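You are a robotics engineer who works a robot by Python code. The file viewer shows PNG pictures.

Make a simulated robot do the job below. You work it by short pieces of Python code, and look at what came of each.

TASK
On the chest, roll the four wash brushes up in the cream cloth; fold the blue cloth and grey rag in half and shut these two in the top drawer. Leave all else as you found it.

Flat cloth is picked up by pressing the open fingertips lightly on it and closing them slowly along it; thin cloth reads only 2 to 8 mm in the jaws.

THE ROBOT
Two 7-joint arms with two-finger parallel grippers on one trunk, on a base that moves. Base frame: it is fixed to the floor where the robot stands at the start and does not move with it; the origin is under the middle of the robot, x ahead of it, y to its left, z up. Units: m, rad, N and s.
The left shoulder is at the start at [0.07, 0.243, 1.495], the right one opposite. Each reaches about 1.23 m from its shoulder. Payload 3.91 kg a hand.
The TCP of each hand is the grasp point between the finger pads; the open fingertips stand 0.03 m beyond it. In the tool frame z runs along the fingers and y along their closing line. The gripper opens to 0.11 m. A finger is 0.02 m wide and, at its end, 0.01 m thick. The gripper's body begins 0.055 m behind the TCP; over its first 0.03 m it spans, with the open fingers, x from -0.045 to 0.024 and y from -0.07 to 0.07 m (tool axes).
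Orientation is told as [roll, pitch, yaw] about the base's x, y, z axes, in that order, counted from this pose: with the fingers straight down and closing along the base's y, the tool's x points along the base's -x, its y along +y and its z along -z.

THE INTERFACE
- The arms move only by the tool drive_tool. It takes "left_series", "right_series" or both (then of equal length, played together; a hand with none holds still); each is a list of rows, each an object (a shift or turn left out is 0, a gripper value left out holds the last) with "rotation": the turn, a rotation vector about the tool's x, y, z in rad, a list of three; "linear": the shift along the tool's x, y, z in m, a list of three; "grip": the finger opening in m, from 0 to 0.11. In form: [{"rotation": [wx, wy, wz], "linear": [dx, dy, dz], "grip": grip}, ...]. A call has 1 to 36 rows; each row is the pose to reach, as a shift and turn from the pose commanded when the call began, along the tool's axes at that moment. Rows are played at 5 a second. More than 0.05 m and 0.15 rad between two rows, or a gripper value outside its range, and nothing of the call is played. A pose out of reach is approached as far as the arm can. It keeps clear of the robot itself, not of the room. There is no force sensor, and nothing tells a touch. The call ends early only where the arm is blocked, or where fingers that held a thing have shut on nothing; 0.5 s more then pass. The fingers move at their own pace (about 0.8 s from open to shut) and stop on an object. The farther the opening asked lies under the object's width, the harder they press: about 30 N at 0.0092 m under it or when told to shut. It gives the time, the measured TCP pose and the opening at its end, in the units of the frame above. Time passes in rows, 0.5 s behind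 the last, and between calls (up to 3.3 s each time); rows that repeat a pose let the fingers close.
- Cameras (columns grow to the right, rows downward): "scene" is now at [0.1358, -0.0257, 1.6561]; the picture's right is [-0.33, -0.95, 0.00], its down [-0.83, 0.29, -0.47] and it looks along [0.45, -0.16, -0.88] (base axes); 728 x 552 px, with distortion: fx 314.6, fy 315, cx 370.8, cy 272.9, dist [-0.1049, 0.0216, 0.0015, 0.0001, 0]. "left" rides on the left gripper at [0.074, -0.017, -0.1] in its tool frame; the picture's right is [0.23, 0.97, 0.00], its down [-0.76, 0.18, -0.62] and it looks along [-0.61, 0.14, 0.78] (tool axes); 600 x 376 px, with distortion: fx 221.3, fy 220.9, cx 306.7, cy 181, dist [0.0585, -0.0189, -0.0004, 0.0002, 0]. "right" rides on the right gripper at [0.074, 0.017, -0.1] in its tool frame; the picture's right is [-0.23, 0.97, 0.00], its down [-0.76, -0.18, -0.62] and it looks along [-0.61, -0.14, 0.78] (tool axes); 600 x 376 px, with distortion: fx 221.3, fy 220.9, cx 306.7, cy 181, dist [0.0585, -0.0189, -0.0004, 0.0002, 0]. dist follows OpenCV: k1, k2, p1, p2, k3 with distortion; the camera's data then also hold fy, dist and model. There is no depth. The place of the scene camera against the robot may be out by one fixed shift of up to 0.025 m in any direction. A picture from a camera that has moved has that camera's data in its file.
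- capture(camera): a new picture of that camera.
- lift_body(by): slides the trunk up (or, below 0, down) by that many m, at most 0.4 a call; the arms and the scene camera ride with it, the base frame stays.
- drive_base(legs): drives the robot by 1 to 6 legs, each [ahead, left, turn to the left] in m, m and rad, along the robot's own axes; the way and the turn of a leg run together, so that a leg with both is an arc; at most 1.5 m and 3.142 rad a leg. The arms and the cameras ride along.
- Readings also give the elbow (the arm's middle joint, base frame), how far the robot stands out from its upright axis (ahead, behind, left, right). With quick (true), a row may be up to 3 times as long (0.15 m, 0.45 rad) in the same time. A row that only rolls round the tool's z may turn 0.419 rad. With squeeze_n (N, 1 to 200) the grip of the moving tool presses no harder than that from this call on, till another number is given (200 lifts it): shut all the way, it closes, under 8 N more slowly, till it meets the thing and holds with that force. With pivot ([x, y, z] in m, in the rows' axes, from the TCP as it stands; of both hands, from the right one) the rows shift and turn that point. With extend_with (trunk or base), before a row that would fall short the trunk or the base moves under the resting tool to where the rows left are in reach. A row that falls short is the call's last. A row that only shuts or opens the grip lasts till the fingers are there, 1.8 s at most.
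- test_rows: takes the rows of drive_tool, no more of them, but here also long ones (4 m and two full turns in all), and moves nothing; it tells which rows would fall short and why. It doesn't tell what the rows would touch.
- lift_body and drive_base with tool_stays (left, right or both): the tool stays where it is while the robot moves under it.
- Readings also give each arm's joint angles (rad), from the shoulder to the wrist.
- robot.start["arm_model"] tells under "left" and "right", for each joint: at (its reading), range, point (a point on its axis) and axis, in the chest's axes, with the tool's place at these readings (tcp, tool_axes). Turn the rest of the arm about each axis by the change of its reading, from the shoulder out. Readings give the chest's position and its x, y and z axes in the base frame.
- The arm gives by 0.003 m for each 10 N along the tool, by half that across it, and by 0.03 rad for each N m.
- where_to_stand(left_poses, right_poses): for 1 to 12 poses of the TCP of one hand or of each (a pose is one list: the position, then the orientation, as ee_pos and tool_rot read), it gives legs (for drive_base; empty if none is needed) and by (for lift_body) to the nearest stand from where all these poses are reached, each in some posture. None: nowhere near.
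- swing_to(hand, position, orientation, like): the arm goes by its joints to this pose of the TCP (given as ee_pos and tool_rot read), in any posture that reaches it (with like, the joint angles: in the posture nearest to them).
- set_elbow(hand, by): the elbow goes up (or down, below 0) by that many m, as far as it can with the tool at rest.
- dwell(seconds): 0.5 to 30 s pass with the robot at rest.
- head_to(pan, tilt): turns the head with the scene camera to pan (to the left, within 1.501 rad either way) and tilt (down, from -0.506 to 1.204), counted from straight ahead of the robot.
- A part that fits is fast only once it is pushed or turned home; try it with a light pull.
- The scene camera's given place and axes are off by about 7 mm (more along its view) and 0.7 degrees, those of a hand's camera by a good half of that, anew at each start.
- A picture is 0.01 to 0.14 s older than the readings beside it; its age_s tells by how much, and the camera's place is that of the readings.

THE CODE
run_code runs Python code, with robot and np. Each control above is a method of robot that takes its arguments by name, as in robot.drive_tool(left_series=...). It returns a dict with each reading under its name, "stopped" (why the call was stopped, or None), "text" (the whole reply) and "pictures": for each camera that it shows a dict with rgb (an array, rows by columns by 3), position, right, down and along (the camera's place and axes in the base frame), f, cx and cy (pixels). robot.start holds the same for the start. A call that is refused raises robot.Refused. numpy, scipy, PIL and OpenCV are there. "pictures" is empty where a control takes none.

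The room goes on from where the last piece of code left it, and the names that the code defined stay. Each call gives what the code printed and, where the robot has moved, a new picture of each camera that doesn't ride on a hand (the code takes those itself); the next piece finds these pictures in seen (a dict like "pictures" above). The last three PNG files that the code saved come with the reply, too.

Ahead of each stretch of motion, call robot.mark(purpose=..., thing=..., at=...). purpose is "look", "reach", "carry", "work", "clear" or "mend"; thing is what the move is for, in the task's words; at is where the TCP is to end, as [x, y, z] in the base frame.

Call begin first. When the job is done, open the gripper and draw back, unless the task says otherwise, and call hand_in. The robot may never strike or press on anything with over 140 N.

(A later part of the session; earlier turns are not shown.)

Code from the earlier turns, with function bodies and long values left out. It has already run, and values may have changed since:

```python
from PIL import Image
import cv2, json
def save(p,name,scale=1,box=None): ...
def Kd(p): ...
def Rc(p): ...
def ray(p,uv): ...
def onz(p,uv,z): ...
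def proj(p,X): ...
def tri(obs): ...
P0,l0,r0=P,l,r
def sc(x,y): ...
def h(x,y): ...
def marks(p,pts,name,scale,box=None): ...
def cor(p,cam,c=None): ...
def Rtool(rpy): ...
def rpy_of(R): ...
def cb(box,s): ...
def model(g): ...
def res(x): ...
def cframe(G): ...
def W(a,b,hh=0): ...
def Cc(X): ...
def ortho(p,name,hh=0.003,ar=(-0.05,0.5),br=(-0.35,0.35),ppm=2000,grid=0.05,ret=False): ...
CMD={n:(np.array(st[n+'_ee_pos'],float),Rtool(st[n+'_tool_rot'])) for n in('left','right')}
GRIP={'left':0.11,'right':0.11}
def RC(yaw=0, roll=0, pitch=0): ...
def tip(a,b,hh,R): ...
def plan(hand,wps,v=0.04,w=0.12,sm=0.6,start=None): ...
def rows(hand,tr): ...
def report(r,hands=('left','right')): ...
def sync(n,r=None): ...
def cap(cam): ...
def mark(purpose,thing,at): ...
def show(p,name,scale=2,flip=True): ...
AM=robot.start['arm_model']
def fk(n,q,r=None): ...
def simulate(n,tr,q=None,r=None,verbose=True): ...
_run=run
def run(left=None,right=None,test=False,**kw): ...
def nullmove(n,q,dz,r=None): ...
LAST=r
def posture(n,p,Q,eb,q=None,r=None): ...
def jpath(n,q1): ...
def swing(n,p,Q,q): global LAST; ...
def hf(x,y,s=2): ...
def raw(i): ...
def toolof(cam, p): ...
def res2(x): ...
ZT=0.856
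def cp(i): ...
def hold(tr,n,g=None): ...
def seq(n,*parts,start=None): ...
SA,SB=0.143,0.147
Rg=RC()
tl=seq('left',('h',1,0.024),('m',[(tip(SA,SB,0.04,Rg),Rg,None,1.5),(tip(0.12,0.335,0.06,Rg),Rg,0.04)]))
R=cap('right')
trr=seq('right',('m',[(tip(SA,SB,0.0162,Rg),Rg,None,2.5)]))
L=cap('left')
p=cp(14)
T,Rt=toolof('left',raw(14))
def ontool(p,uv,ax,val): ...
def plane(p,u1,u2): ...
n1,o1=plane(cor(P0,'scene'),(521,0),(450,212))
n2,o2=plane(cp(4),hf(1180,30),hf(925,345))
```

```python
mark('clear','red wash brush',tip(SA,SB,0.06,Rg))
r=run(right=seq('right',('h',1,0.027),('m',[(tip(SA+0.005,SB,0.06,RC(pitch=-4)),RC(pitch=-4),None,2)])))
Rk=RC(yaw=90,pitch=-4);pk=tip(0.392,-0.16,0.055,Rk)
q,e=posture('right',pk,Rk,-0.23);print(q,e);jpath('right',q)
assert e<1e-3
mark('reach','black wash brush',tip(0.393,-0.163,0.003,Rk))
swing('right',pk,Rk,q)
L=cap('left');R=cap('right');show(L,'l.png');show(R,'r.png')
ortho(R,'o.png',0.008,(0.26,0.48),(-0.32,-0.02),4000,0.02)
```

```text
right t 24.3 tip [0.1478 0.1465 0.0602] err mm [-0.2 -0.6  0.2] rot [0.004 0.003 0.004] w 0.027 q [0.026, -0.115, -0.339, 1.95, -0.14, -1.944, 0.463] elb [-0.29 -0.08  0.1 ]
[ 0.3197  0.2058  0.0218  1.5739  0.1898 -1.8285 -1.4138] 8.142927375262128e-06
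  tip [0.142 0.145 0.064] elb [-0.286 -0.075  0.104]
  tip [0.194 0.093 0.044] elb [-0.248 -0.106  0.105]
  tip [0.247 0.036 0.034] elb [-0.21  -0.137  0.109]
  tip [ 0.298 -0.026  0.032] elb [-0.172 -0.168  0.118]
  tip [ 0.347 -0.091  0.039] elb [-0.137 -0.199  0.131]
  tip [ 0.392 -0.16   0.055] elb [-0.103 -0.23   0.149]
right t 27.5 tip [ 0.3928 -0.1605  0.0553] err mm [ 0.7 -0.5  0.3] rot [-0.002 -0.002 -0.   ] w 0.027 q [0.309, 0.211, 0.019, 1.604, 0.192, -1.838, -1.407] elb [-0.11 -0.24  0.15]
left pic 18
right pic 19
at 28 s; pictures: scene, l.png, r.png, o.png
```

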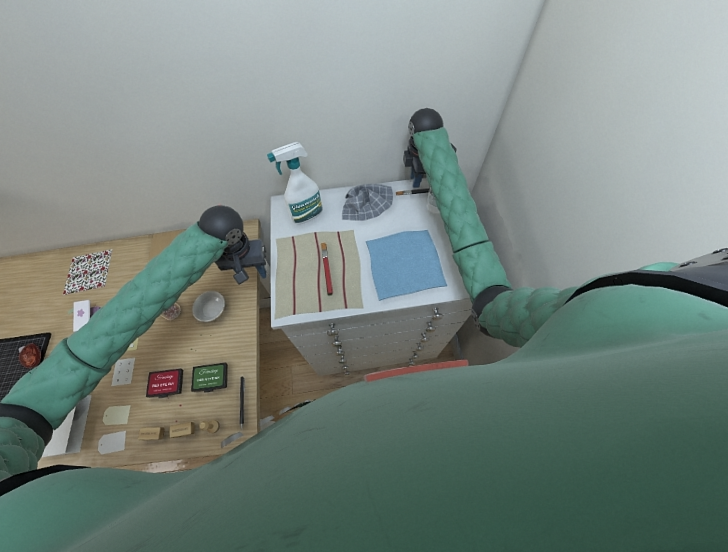

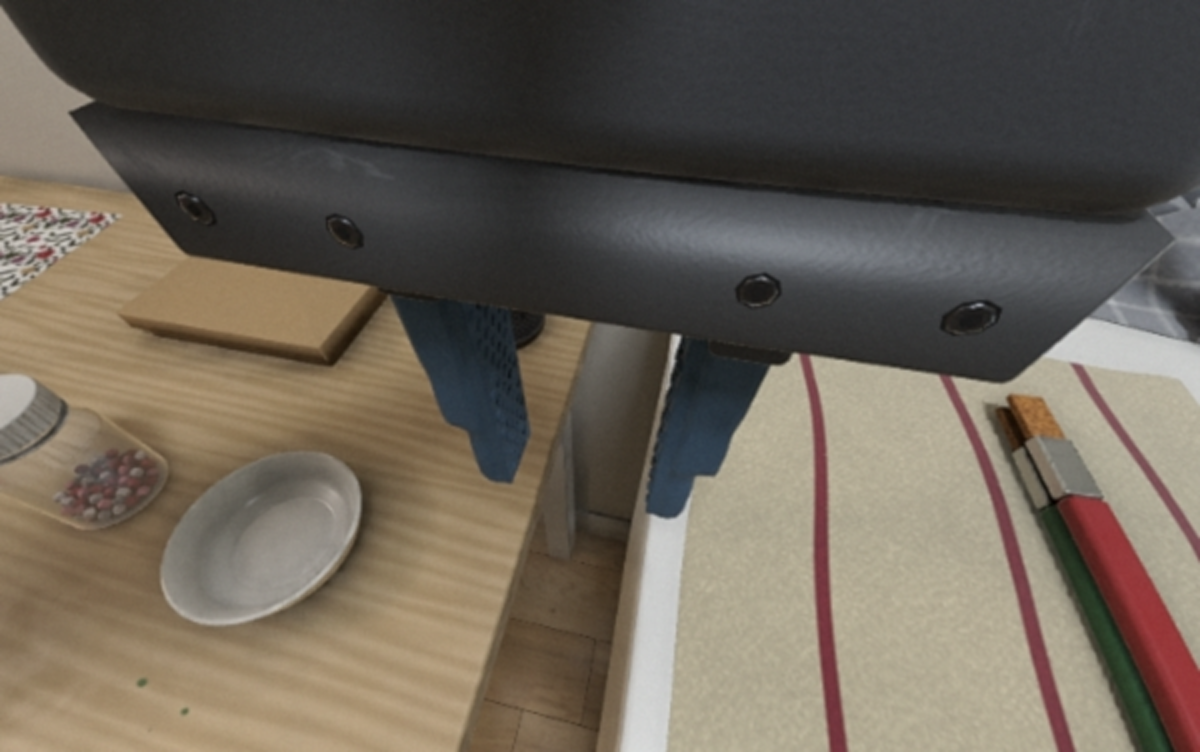

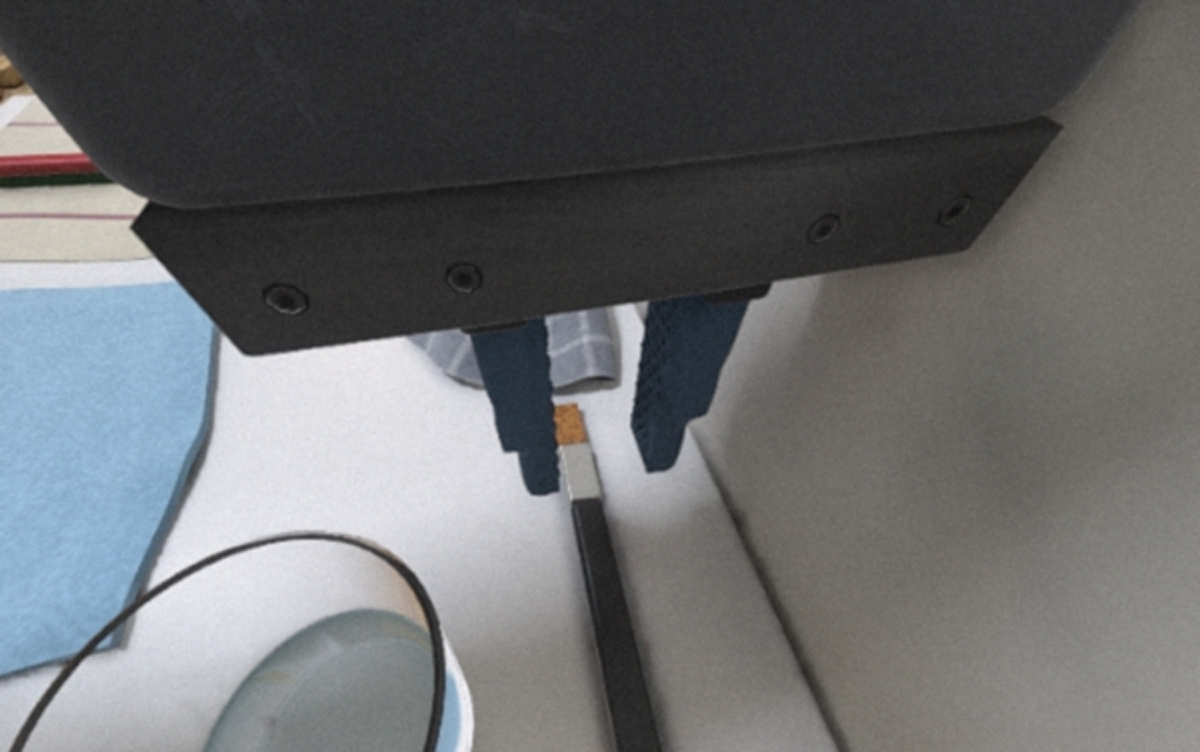

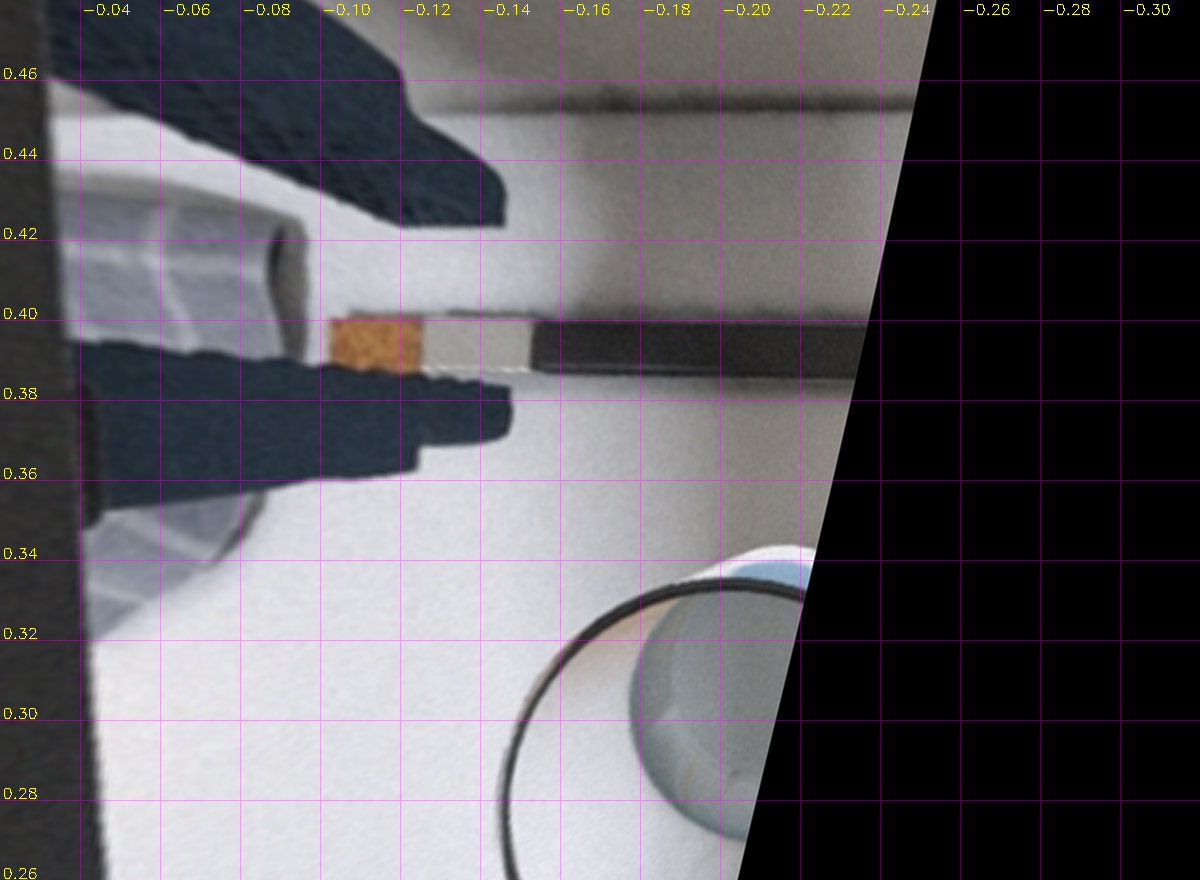

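```python
sync('right')
Rk=RC(yaw=88.8,pitch=-3)
trr=seq('right',('m',[(tip(0.3935,-0.165,0.02,Rk),Rk,None),(tip(0.3935,-0.165,0.004,Rk),Rk,None,1.5)],dict(v=0.02)),('h',2,0.004))
r=run(right=trr)
assert 0.011<r['right_gripper_width']<0.015
Rm=RC(yaw=80,pitch=-6);Rm2=RC(yaw=30,pitch=-7)
trr=seq('right',('m',[(tip(0.393,-0.16,0.06,Rk),Rk,None,2),(tip(0.385,-0.065,0.085,Rm),Rm,None),(tip(0.23,0.06,0.07,Rm2),Rm2,None),(tip(SA+0.0205,SB,0.05,Rg),Rg,None),(tip(SA+0.0205,SB,0.034,Rg),Rg,None,1.5)]))
simulate('right',trr)
mark('carry','black wash brush onto the cream cloth',tip(SA+0.0205,SB,0.022,Rg))
r=run(right=trr)
L=cap('left');R=cap('right');show(L,'l.png');show(R,'r.png')
```

```text
right t 29.4 tip [ 0.3925 -0.165   0.0049] err mm [-0.8  0.1  0.9] rot [0.003 0.005 0.004] w 0.013 q [0.297, 0.209, 0.016, 1.517, 0.199, -1.763, -1.401] elb [-0.11 -0.24  0.14]
right sim end q [ 0.01 -0.4  -0.08  1.84 -0.42 -1.86  0.15] elbow [-0.316  0.059  0.142] min b -0.233 min h 0.118 max err 0.0018 margin [1.16 0.   2.48 0.62 2.43 0.11 1.61]
time_s: 31.0
left_ee_pos: [0.6045, 0.2221, 0.9454]
left_tool_rot: [-0.003, -0.002, -0.183]
left_gripper_width: 0.04
left_joint angles: [0.499, 0.709, -0.981, 1.99, 0.794, -1.644, 0.82]
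left_elbow: [0.305, 0.63, 1.127]
right_ee_pos: [0.7825, -0.3154, 0.8908]
right_tool_rot: [-0.047, -0.003, 1.373]
right_gripper_width: 0.013
right_joint angles: [0.333, 0.449, -0.278, 1.515, 0.492, -1.674, -1.148]
right_elbow: [0.275, -0.409, 1.042]
right joints allow a turn about the tool's z of: [3.142, -2.094]
trunk travel left (down, up): [-0.94, 0.0]
robot x, y, heading: [0.0115, 0.0532, -0.005]
stands out: [0.83, 0.27, 0.67, 0.56]
chest position: [0.0229, 0.0595, 1.4942]
chest axes: [[1.0, -0.0001, -0.0079], [0.0001, 1.0, -0.0007], [0.0079, 0.0007, 1.0]]
head pan, tilt: [-0.333, 1.073]
stopped in row 1 (right hand): the arm was blocked; the commanded pose is now the measured one
STOPPED stopped in row 1 (right hand): the arm was blocked; the commanded pose is now the measured one
right t 31.0 tip [ 0.3935 -0.1617  0.0048] err mm [ 169.1 -345.   -29.2] rot [-0.041 -0.032  1.554] w 0.013 q [0.333, 0.449, -0.278, 1.515, 0.492, -1.674, -1.148] elb [-0.09 -0.35  0.19]
Traceback (most recent call last):
  File "code25", line 11, in <module>
    r=run(right=trr)
  File "code13", line 10, in run
    return _run(left,right,test,**kw)
  File "code7", line 71, in run
    raise RuntimeError('stopped')
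RuntimeError: stopped
at 31 s; pictures: scene
```

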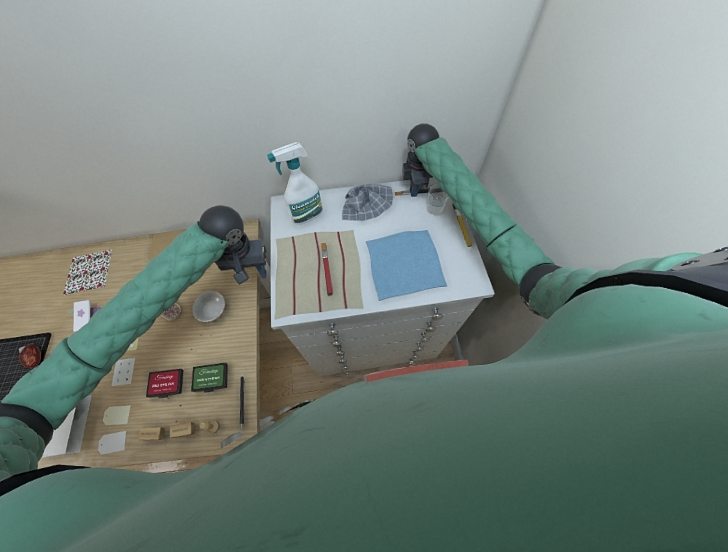

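```python
def run(left=None,right=None,test=False,mm=0.04,**kw):
    for n,t in(('left',left),('right',right)):
        if t:
            o=simulate(n,t,verbose=test);E=np.array([x[1] for x in o]);err=max(x[2] for x in o)
            Qs=np.array([x[0] for x in o]);lim=np.array(AM[n]['range']);mg=np.minimum(Qs-lim[:,0],lim[:,1]-Qs).min()
            if not test and (E[:,1].min()<min(-0.315,Cc(LAST[n+'_elbow'])[1]-0.002) or err>0.002 or mg<mm):
                simulate(n,t);raise RuntimeError('guard: not run')
    return _run(left,right,test,**kw)
R=cap('right');show(R,'r.png');GRIP['right']=0.004
Rm=RC(yaw=75,pitch=-6)
trr=seq('right',('m',[(tip(0.392,-0.145,0.05,Rk),Rk,None,2),(tip(0.385,-0.065,0.085,Rm),Rm,None),(tip(0.23,0.06,0.07,Rm2),Rm2,None),(tip(SA+0.0205,SB,0.05,Rg),Rg,None),(tip(SA+0.0205,SB,0.034,Rg),Rg,None,1.5)]))
o=simulate('right',trr);print([x[1][1].round(3) for x in o])
run(right=trr,test=True)
```

```text
right pic 20
right sim end q [ 0.04 -0.21 -0.24  1.84 -0.21 -1.93  0.36] elbow [-0.283 -0.029  0.113] min b -0.34 min h 0.106 max err 0.0001 margin [1.19 0.19 2.28 0.62 2.37 0.05 1.87]
[np.float64(-0.34), np.float64(-0.333), np.float64(-0.313), np.float64(-0.288), np.float64(-0.267), np.float64(-0.249), np.float64(-0.23), np.float64(-0.21), np.float64(-0.188), np.float64(-0.166), np.float64(-0.143), np.float64(-0.117), np.float64(-0.091), np.float64(-0.065), np.float64(-0.041), np.float64(-0.029), np.float64(-0.029), np.float64(-0.029)]
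right sim end q [ 0.04 -0.21 -0.24  1.84 -0.21 -1.93  0.36] elbow [-0.283 -0.029  0.113] min b -0.34 min h 0.106 max err 0.0001 margin [1.19 0.19 2.28 0.62 2.37 0.05 1.87]
18 rows: every row is in reach
at 31 s; pictures: scene, r.png
```

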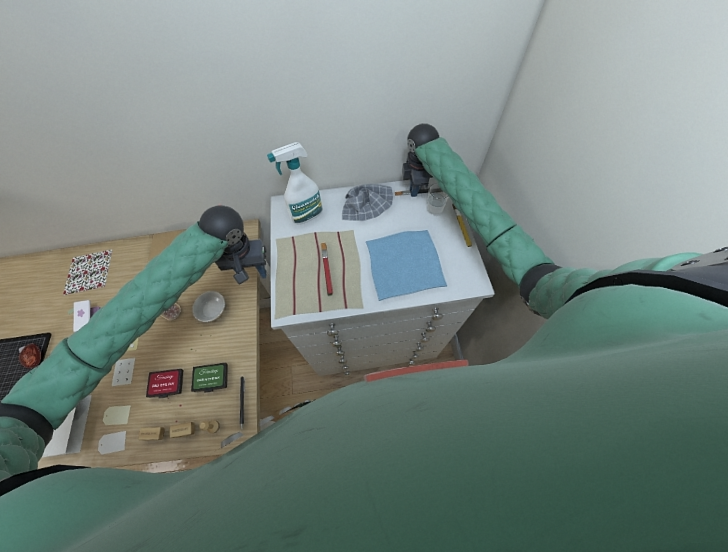

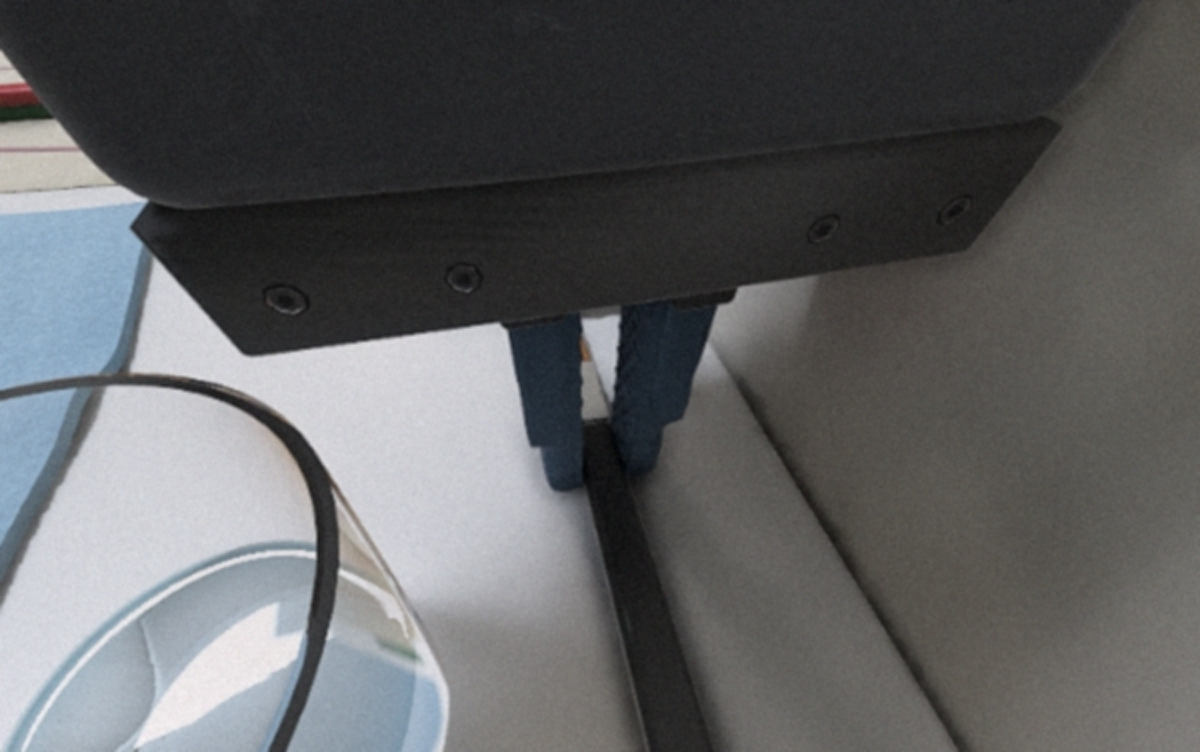

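```python
Rm=RC(yaw=70,pitch=-8);Rm2=RC(yaw=25,pitch=-8)
trr=seq('right',('m',[(tip(0.392,-0.145,0.05,Rk),Rk,None,2),(tip(0.385,-0.075,0.08,RC(yaw=82,pitch=-6)),RC(yaw=82,pitch=-6),None),(tip(0.33,-0.02,0.08,Rm),Rm,None)]))
r=run(right=trr,mm=0.1)
trr=seq('right',('m',[(tip(0.22,0.08,0.06,Rm2),Rm2,None),(tip(SA+0.0205,SB,0.046,Rg),Rg,None),(tip(SA+0.0205,SB,0.032,Rg),Rg,None,1.5)]))
simulate('right',trr)
r=run(right=trr,mm=0.02)
L=cap('left');R=cap('right');show(L,'l.png');show(R,'r.png')
```

```text
right t 32.7 tip [ 0.3299 -0.0206  0.0811] err mm [-0.4 -0.6  1.1] rot [ 0.002 -0.005 -0.003] w 0.013 q [0.281, 0.281, -0.304, 1.787, 0.295, -1.829, -0.684] elb [-0.12 -0.26  0.15]
right sim end q [ 0.04 -0.21 -0.23  1.84 -0.21 -1.92  0.35] elbow [-0.285 -0.026  0.114] min b -0.241 min h 0.105 max err 0.0001 margin [1.19 0.19 2.27 0.62 2.62 0.07 2.42]
right t 35.6 tip [0.1638 0.1472 0.0325] err mm [ 0.3 -0.1  0.5] rot [ 0.007 -0.001 -0.   ] w 0.013 q [0.065, -0.103, -0.319, 1.859, -0.075, -1.943, 0.482] elb [-0.26 -0.08  0.1 ]
left pic 21
right pic 22
at 36 s; pictures: scene, l.png, r.png
```

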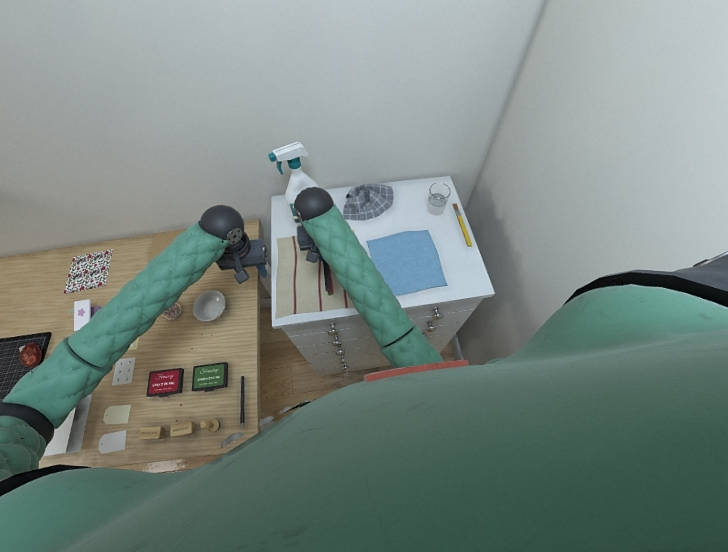

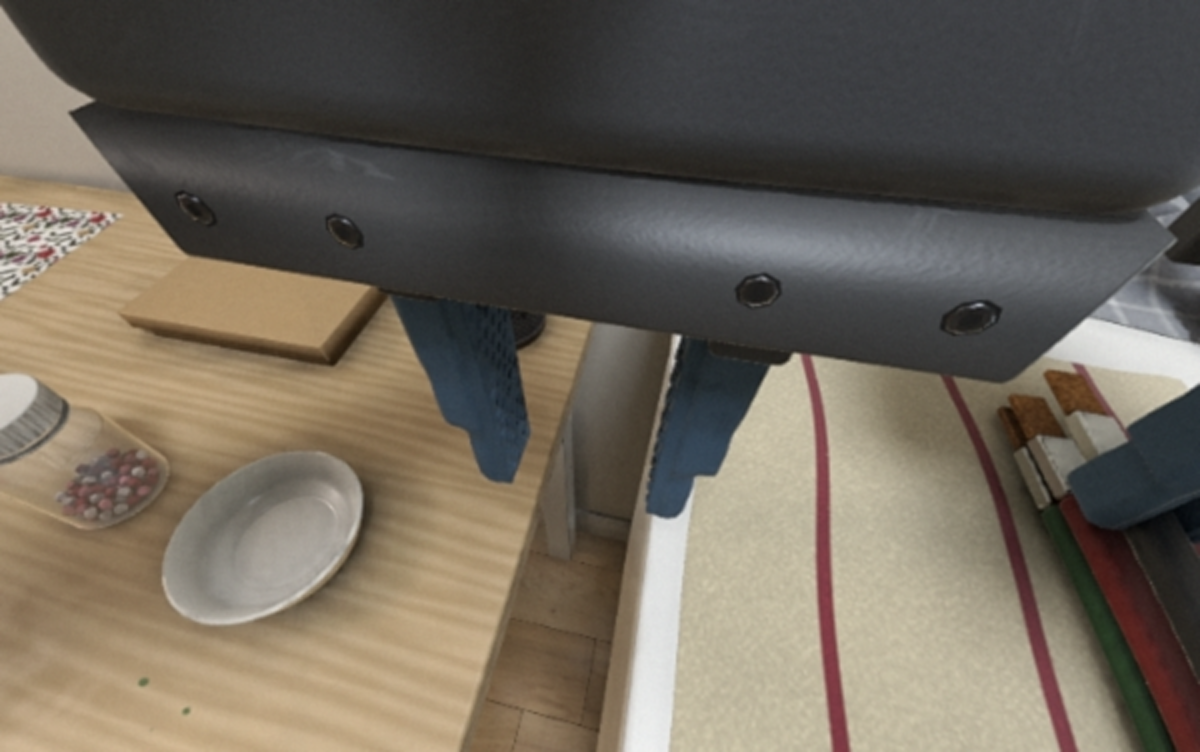

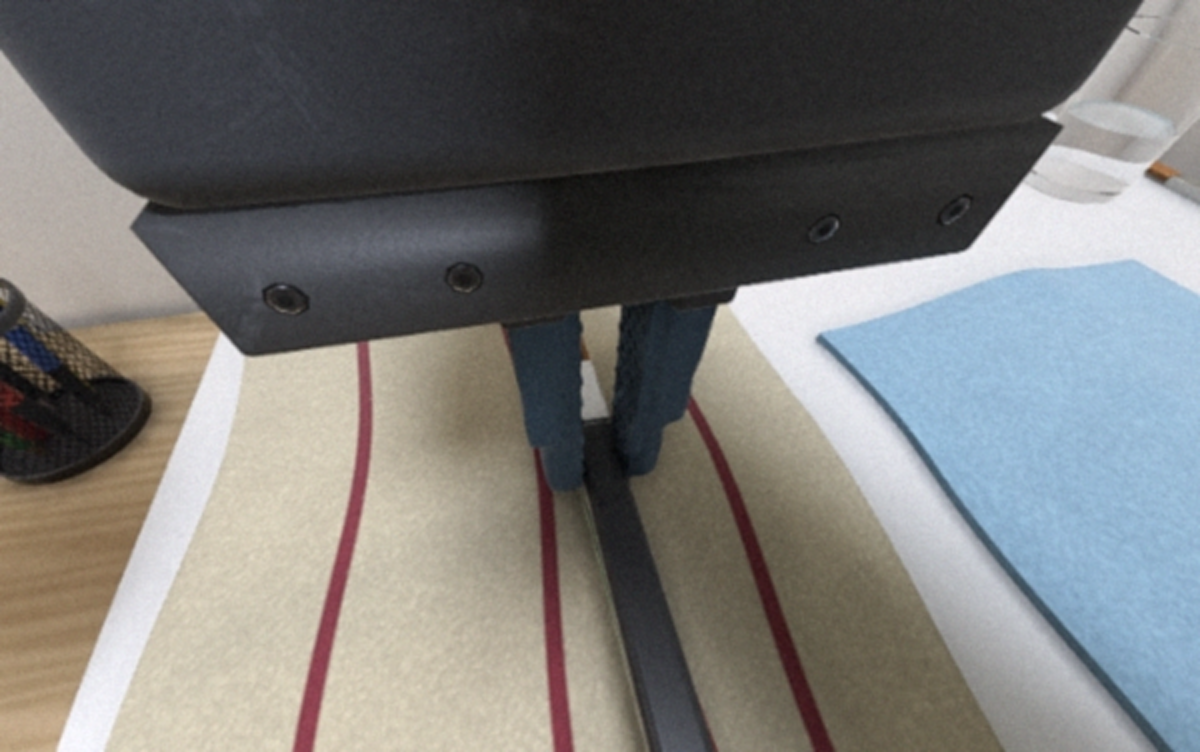

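```python
r=run(right=seq('right',('m',[(tip(SA+0.0205,SB-0.0004,0.022,Rg),Rg,None,2.5)])))
Ry=RC(pitch=-6)
mark('clear','black wash brush',tip(SA+0.025,SB,0.06,Ry))
r=run(right=seq('right',('h',1,0.027),('m',[(tip(SA+0.025,SB,0.058,Ry),Ry,None,2)])),mm=0.02)
py=tip(0.228,-0.286,0.04,RC(pitch=-3))
trr=seq('right',('m',[(tip(0.2,-0.1,0.06,Ry),Ry,None),(py,RC(pitch=-3),None)]))
simulate('right',trr)
q,e=posture('right',py,RC(pitch=-3),-0.22);print(q,e);jpath('right',q)
L=cap('left');show(L,'l.png')
```

```text
right t 36.7 tip [0.1637 0.1467 0.0233] err mm [ 0.2 -0.2  1.3] rot [ 0.007 -0.001 -0.   ] w 0.013 q [0.059, -0.101, -0.319, 1.847, -0.075, -1.925, 0.48] elb [-0.27 -0.08  0.1 ]
right t 38.4 tip [0.1684 0.1469 0.0589] err mm [ 0.3 -0.3  0.9] rot [ 0.007 -0.003  0.   ] w 0.027 q [0.054, -0.087, -0.351, 1.929, -0.117, -1.904, 0.489] elb [-0.27 -0.09  0.1 ]
right sim end q [-0.02  0.31  0.19  1.89  0.33 -1.86  0.1 ] elbow [-0.265 -0.323  0.127] min b -0.323 min h 0.1 max err 0.0001 margin [1.13 0.35 2.26 0.5  2.53 0.09 2.55]
[ 0.0351  0.1136  0.3466  1.8888  0.112  -1.907  -0.1283] 3.7789652107911016e-06
  tip [0.163 0.145 0.063] elb [-0.269 -0.087  0.104]
  tip [0.192 0.063 0.046] elb [-0.265 -0.113  0.102]
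  tip [ 0.212 -0.022  0.036] elb [-0.261 -0.14   0.101]
  tip [ 0.225 -0.11   0.031] elb [-0.258 -0.166  0.101]
  tip [ 0.231 -0.198  0.032] elb [-0.256 -0.193  0.102]
  tip [ 0.228 -0.286  0.04 ] elb [-0.255 -0.22   0.105]
left pic 23
at 38 s; pictures: scene, l.png
```

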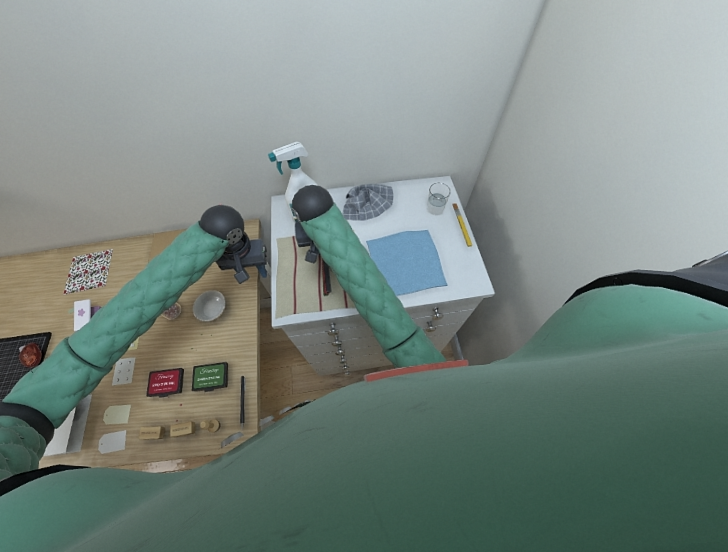

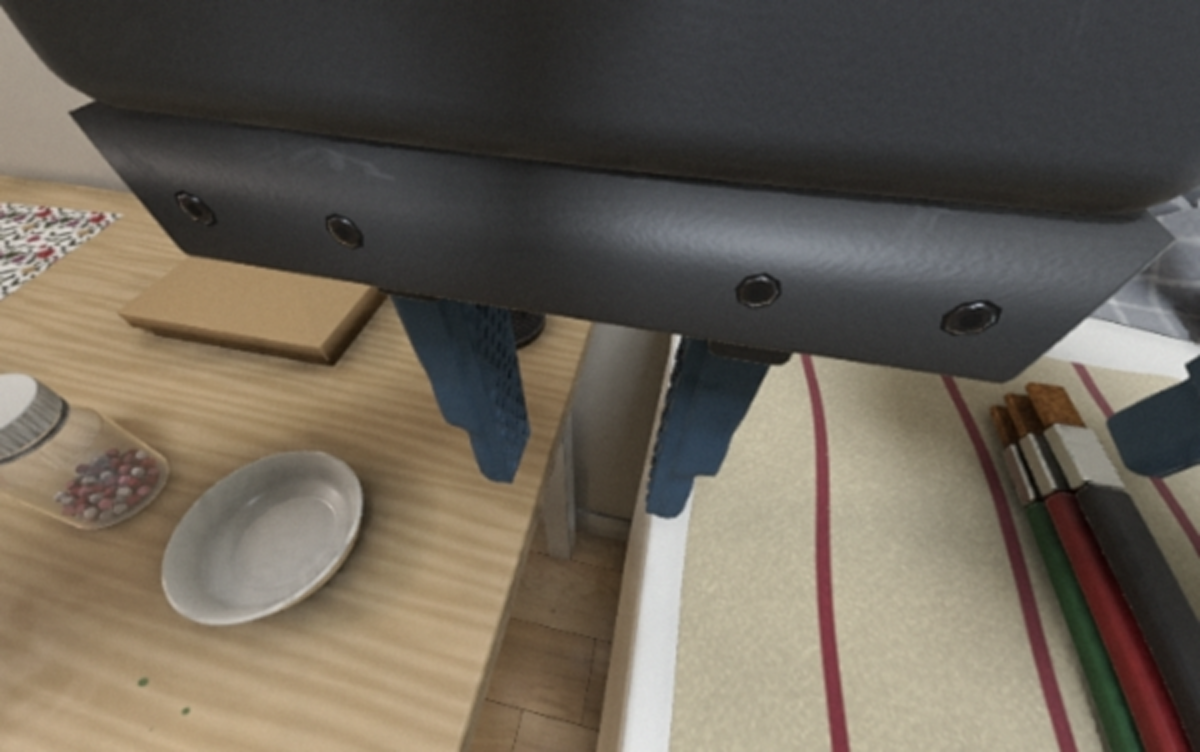

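```python
q,e=posture('right',py,RC(pitch=-3),-0.25)
mark('reach','yellow wash brush',tip(0.228,-0.286,0.004,Rg))
swing('right',py,RC(pitch=-3),q)
R=cap('right');show(R,'r.png')
ortho(R,'o.png',0.008,(0.12,0.38),(-0.34,-0.16),4000,0.02)
S=cap('scene');ortho(S,'s.png',0.026,(0.0,0.3),(0.0,0.32),3000,0.02)
```

```text
right t 40.4 tip [ 0.2283 -0.2876  0.0403] err mm [ 0.2 -1.6  0.3] rot [ 0.001  0.007 -0.001] w 0.027 q [0.007, 0.178, 0.298, 1.906, 0.187, -1.908, -0.049] elb [-0.26 -0.26  0.11]
right pic 24
scene pic 25
at 40 s; pictures: scene, r.png, o.png, s.png
```

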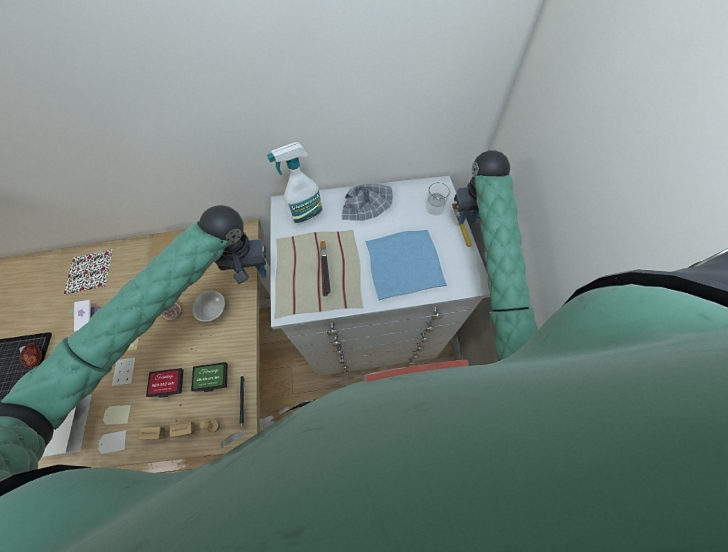

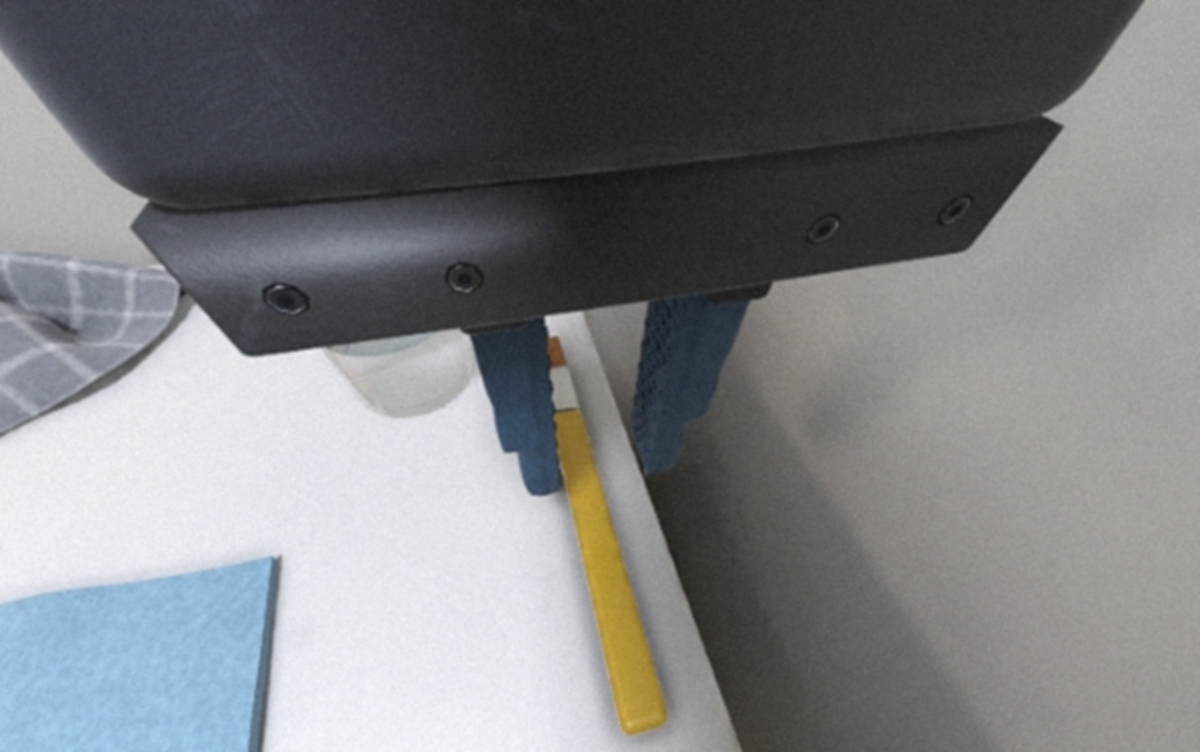

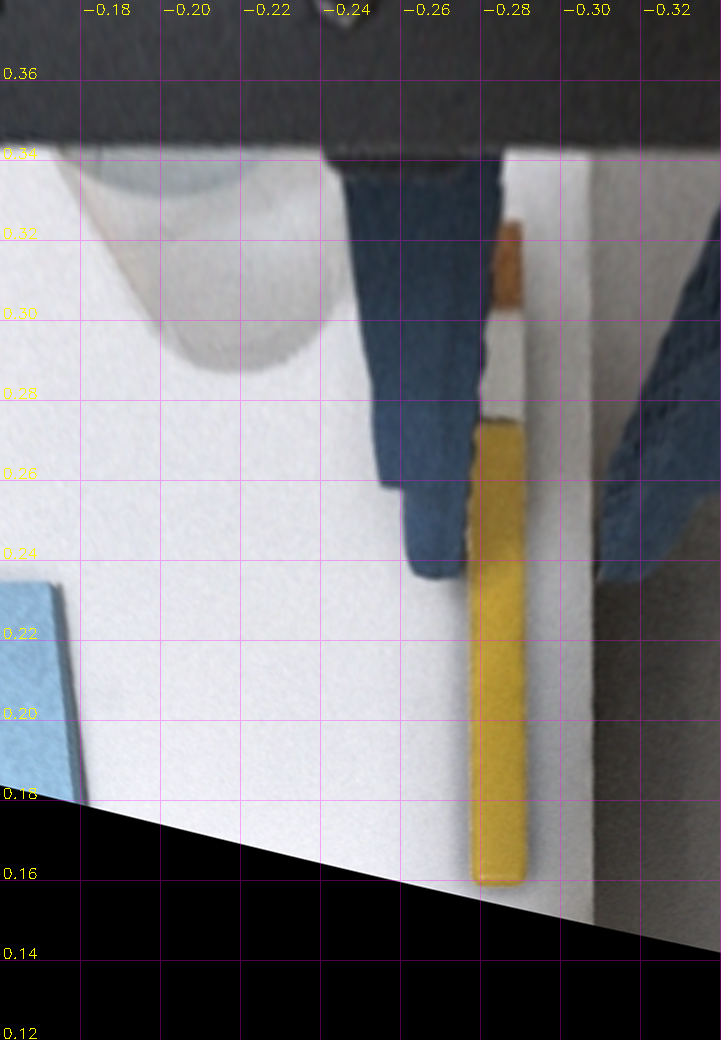

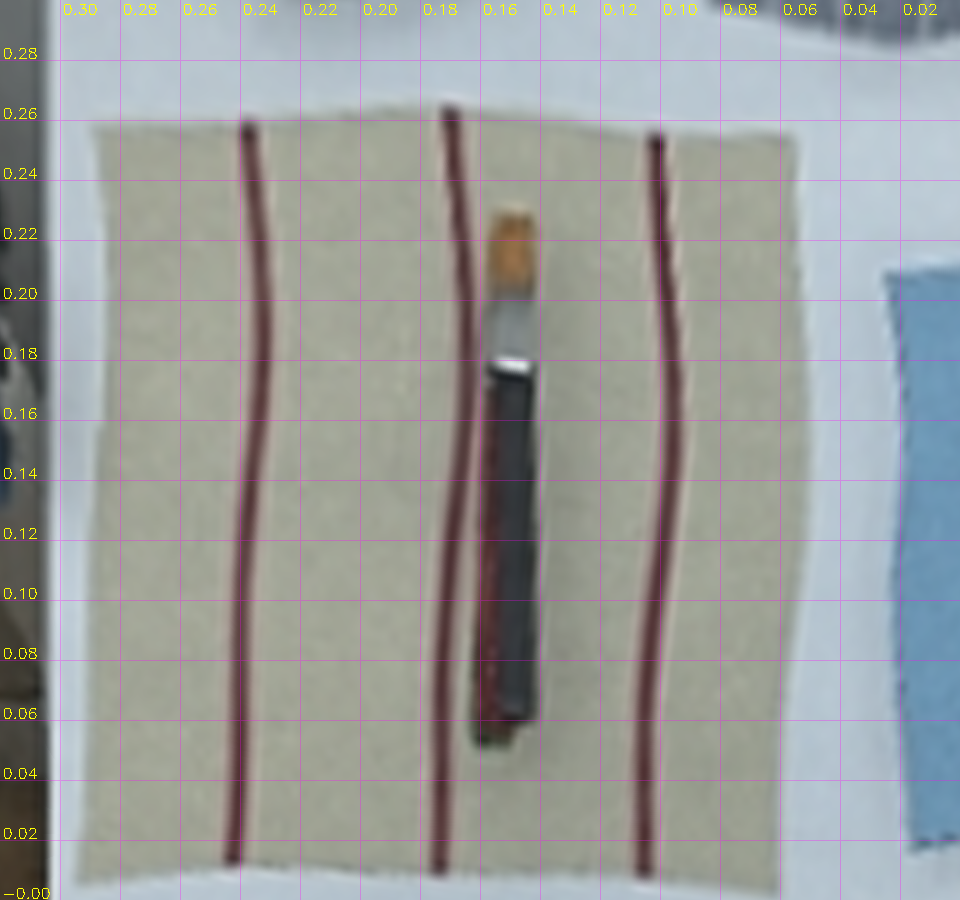

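```python
L=cap('left')
def crop(p,box,s,flip=True):
    im=np.asarray(p['rgb']).astype(np.uint8)
    if flip: im=im[::-1,::-1]
    return cv2.resize(im[box[1]:box[3],box[0]:box[2]],None,fx=s,fy=s,interpolation=cv2.INTER_CUBIC)
Image.fromarray(np.hstack([crop(raw(i),(470,170,600,376),4) for i in (18,23,26)])).save('l.png')
Image.fromarray(np.hstack([crop(p,(300,225,350,310),10,False) for p in (raw(25),seen['scene'])])).save('s.png')
```

```text
left pic 26
at 40 s; pictures: l.png, s.png
```

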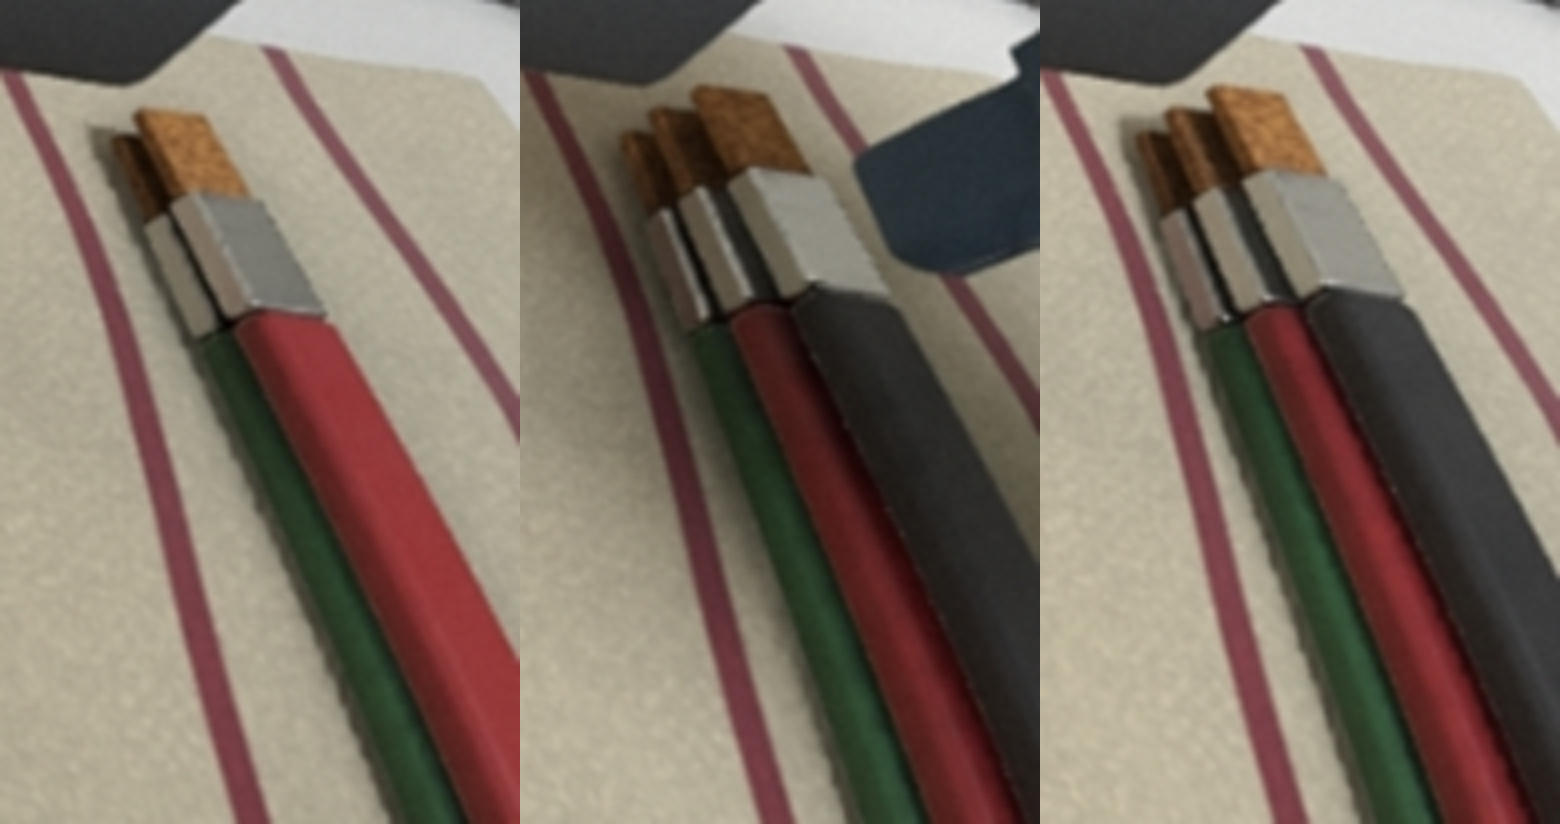

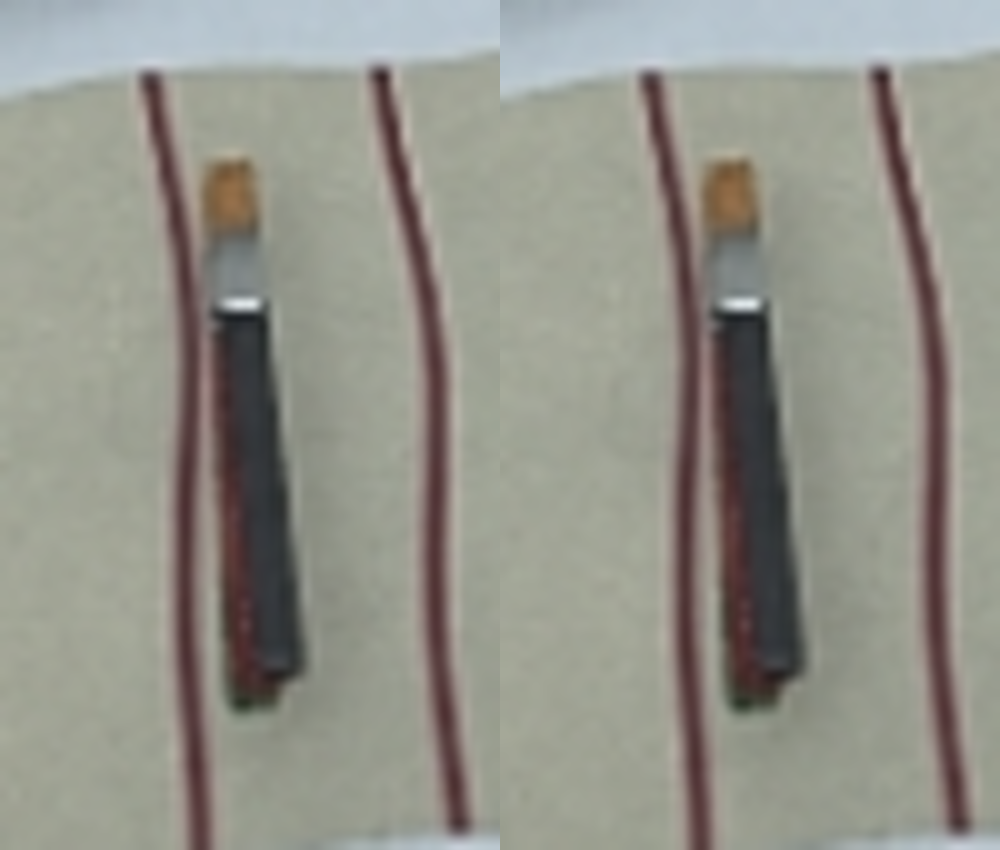

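```python
sync('right')
Rg=RC()
trr=seq('right',('m',[(tip(0.23,-0.2843,0.018,Rg),Rg,None),(tip(0.23,-0.2843,0.004,Rg),Rg,None,1.5)],dict(v=0.02)),('h',2,0.004))
r=run(right=trr,mm=0.08);hy=Cc(r['right_ee_pos'])[2]-0.03
assert 0.011<r['right_gripper_width']<0.015
mark('carry','yellow wash brush onto the cream cloth',tip(SA-0.012,0.149,0.03,Rg))
Rp=RC(pitch=-8)
trr=seq('right',('m',[(tip(0.215,-0.282,0.035,RC(pitch=-4)),RC(pitch=-4),None,1.5),(tip(0.16,-0.24,0.05,Rp),Rp,None),(tip(0.15,-0.08,0.055,Rp),Rp,None)]))
simulate('right',trr)
r=run(right=trr,mm=0.1)
Rq=RC(yaw=-1)
trr=seq('right',('m',[(tip(SA-0.012,0.13,0.053,RC(yaw=-1,pitch=-3)),RC(yaw=-1,pitch=-3),None),(tip(SA-0.012,0.149,0.04,Rq),Rq,None,2)]))
simulate('right',trr)
r=run(right=trr,mm=0.02)
L=cap('left');R=cap('right');show(L,'l.png');show(R,'r.png')
```

```text
right t 42.1 tip [ 0.2298 -0.2839  0.0041] err mm [-0.1  0.5  0.1] rot [-0.002 -0.002 -0.001] w 0.013 q [0.01, 0.176, 0.279, 1.831, 0.175, -1.878, -0.047] elb [-0.26 -0.26  0.11]
right sim end q [-0.11 -0.03  0.03  2.11 -0.05 -1.86  0.13] elbow [-0.345 -0.146  0.098] min b -0.253 min h 0.097 max err 0.0001 margin [1.03 0.37 2.28 0.4  2.68 0.13 2.87]
right t 44.3 tip [ 0.1494 -0.079   0.0546] err mm [-0.6  1.1 -0.4] rot [ 0.001 -0.008 -0.   ] w 0.013 q [-0.12, -0.037, 0.03, 2.129, -0.052, -1.857, 0.126] elb [-0.35 -0.15  0.1 ]
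right sim end q [-0.02 -0.26 -0.23  1.9  -0.27 -1.93  0.33] elbow [-0.322 -0.008  0.118] min b -0.123 min h 0.099 max err 0.0001 margin [1.06 0.14 2.34 0.42 2.59 0.08 2.67]
right t 46.4 tip [0.1298 0.15   0.0386] err mm [-1.2  1.3 -1.4] rot [-0.003 -0.005 -0.   ] w 0.013 q [0.007, -0.119, -0.342, 1.922, -0.122, -1.957, 0.496] elb [-0.3  -0.08  0.1 ]
left pic 27
right pic 28
at 46 s; pictures: scene, l.png, r.png
```

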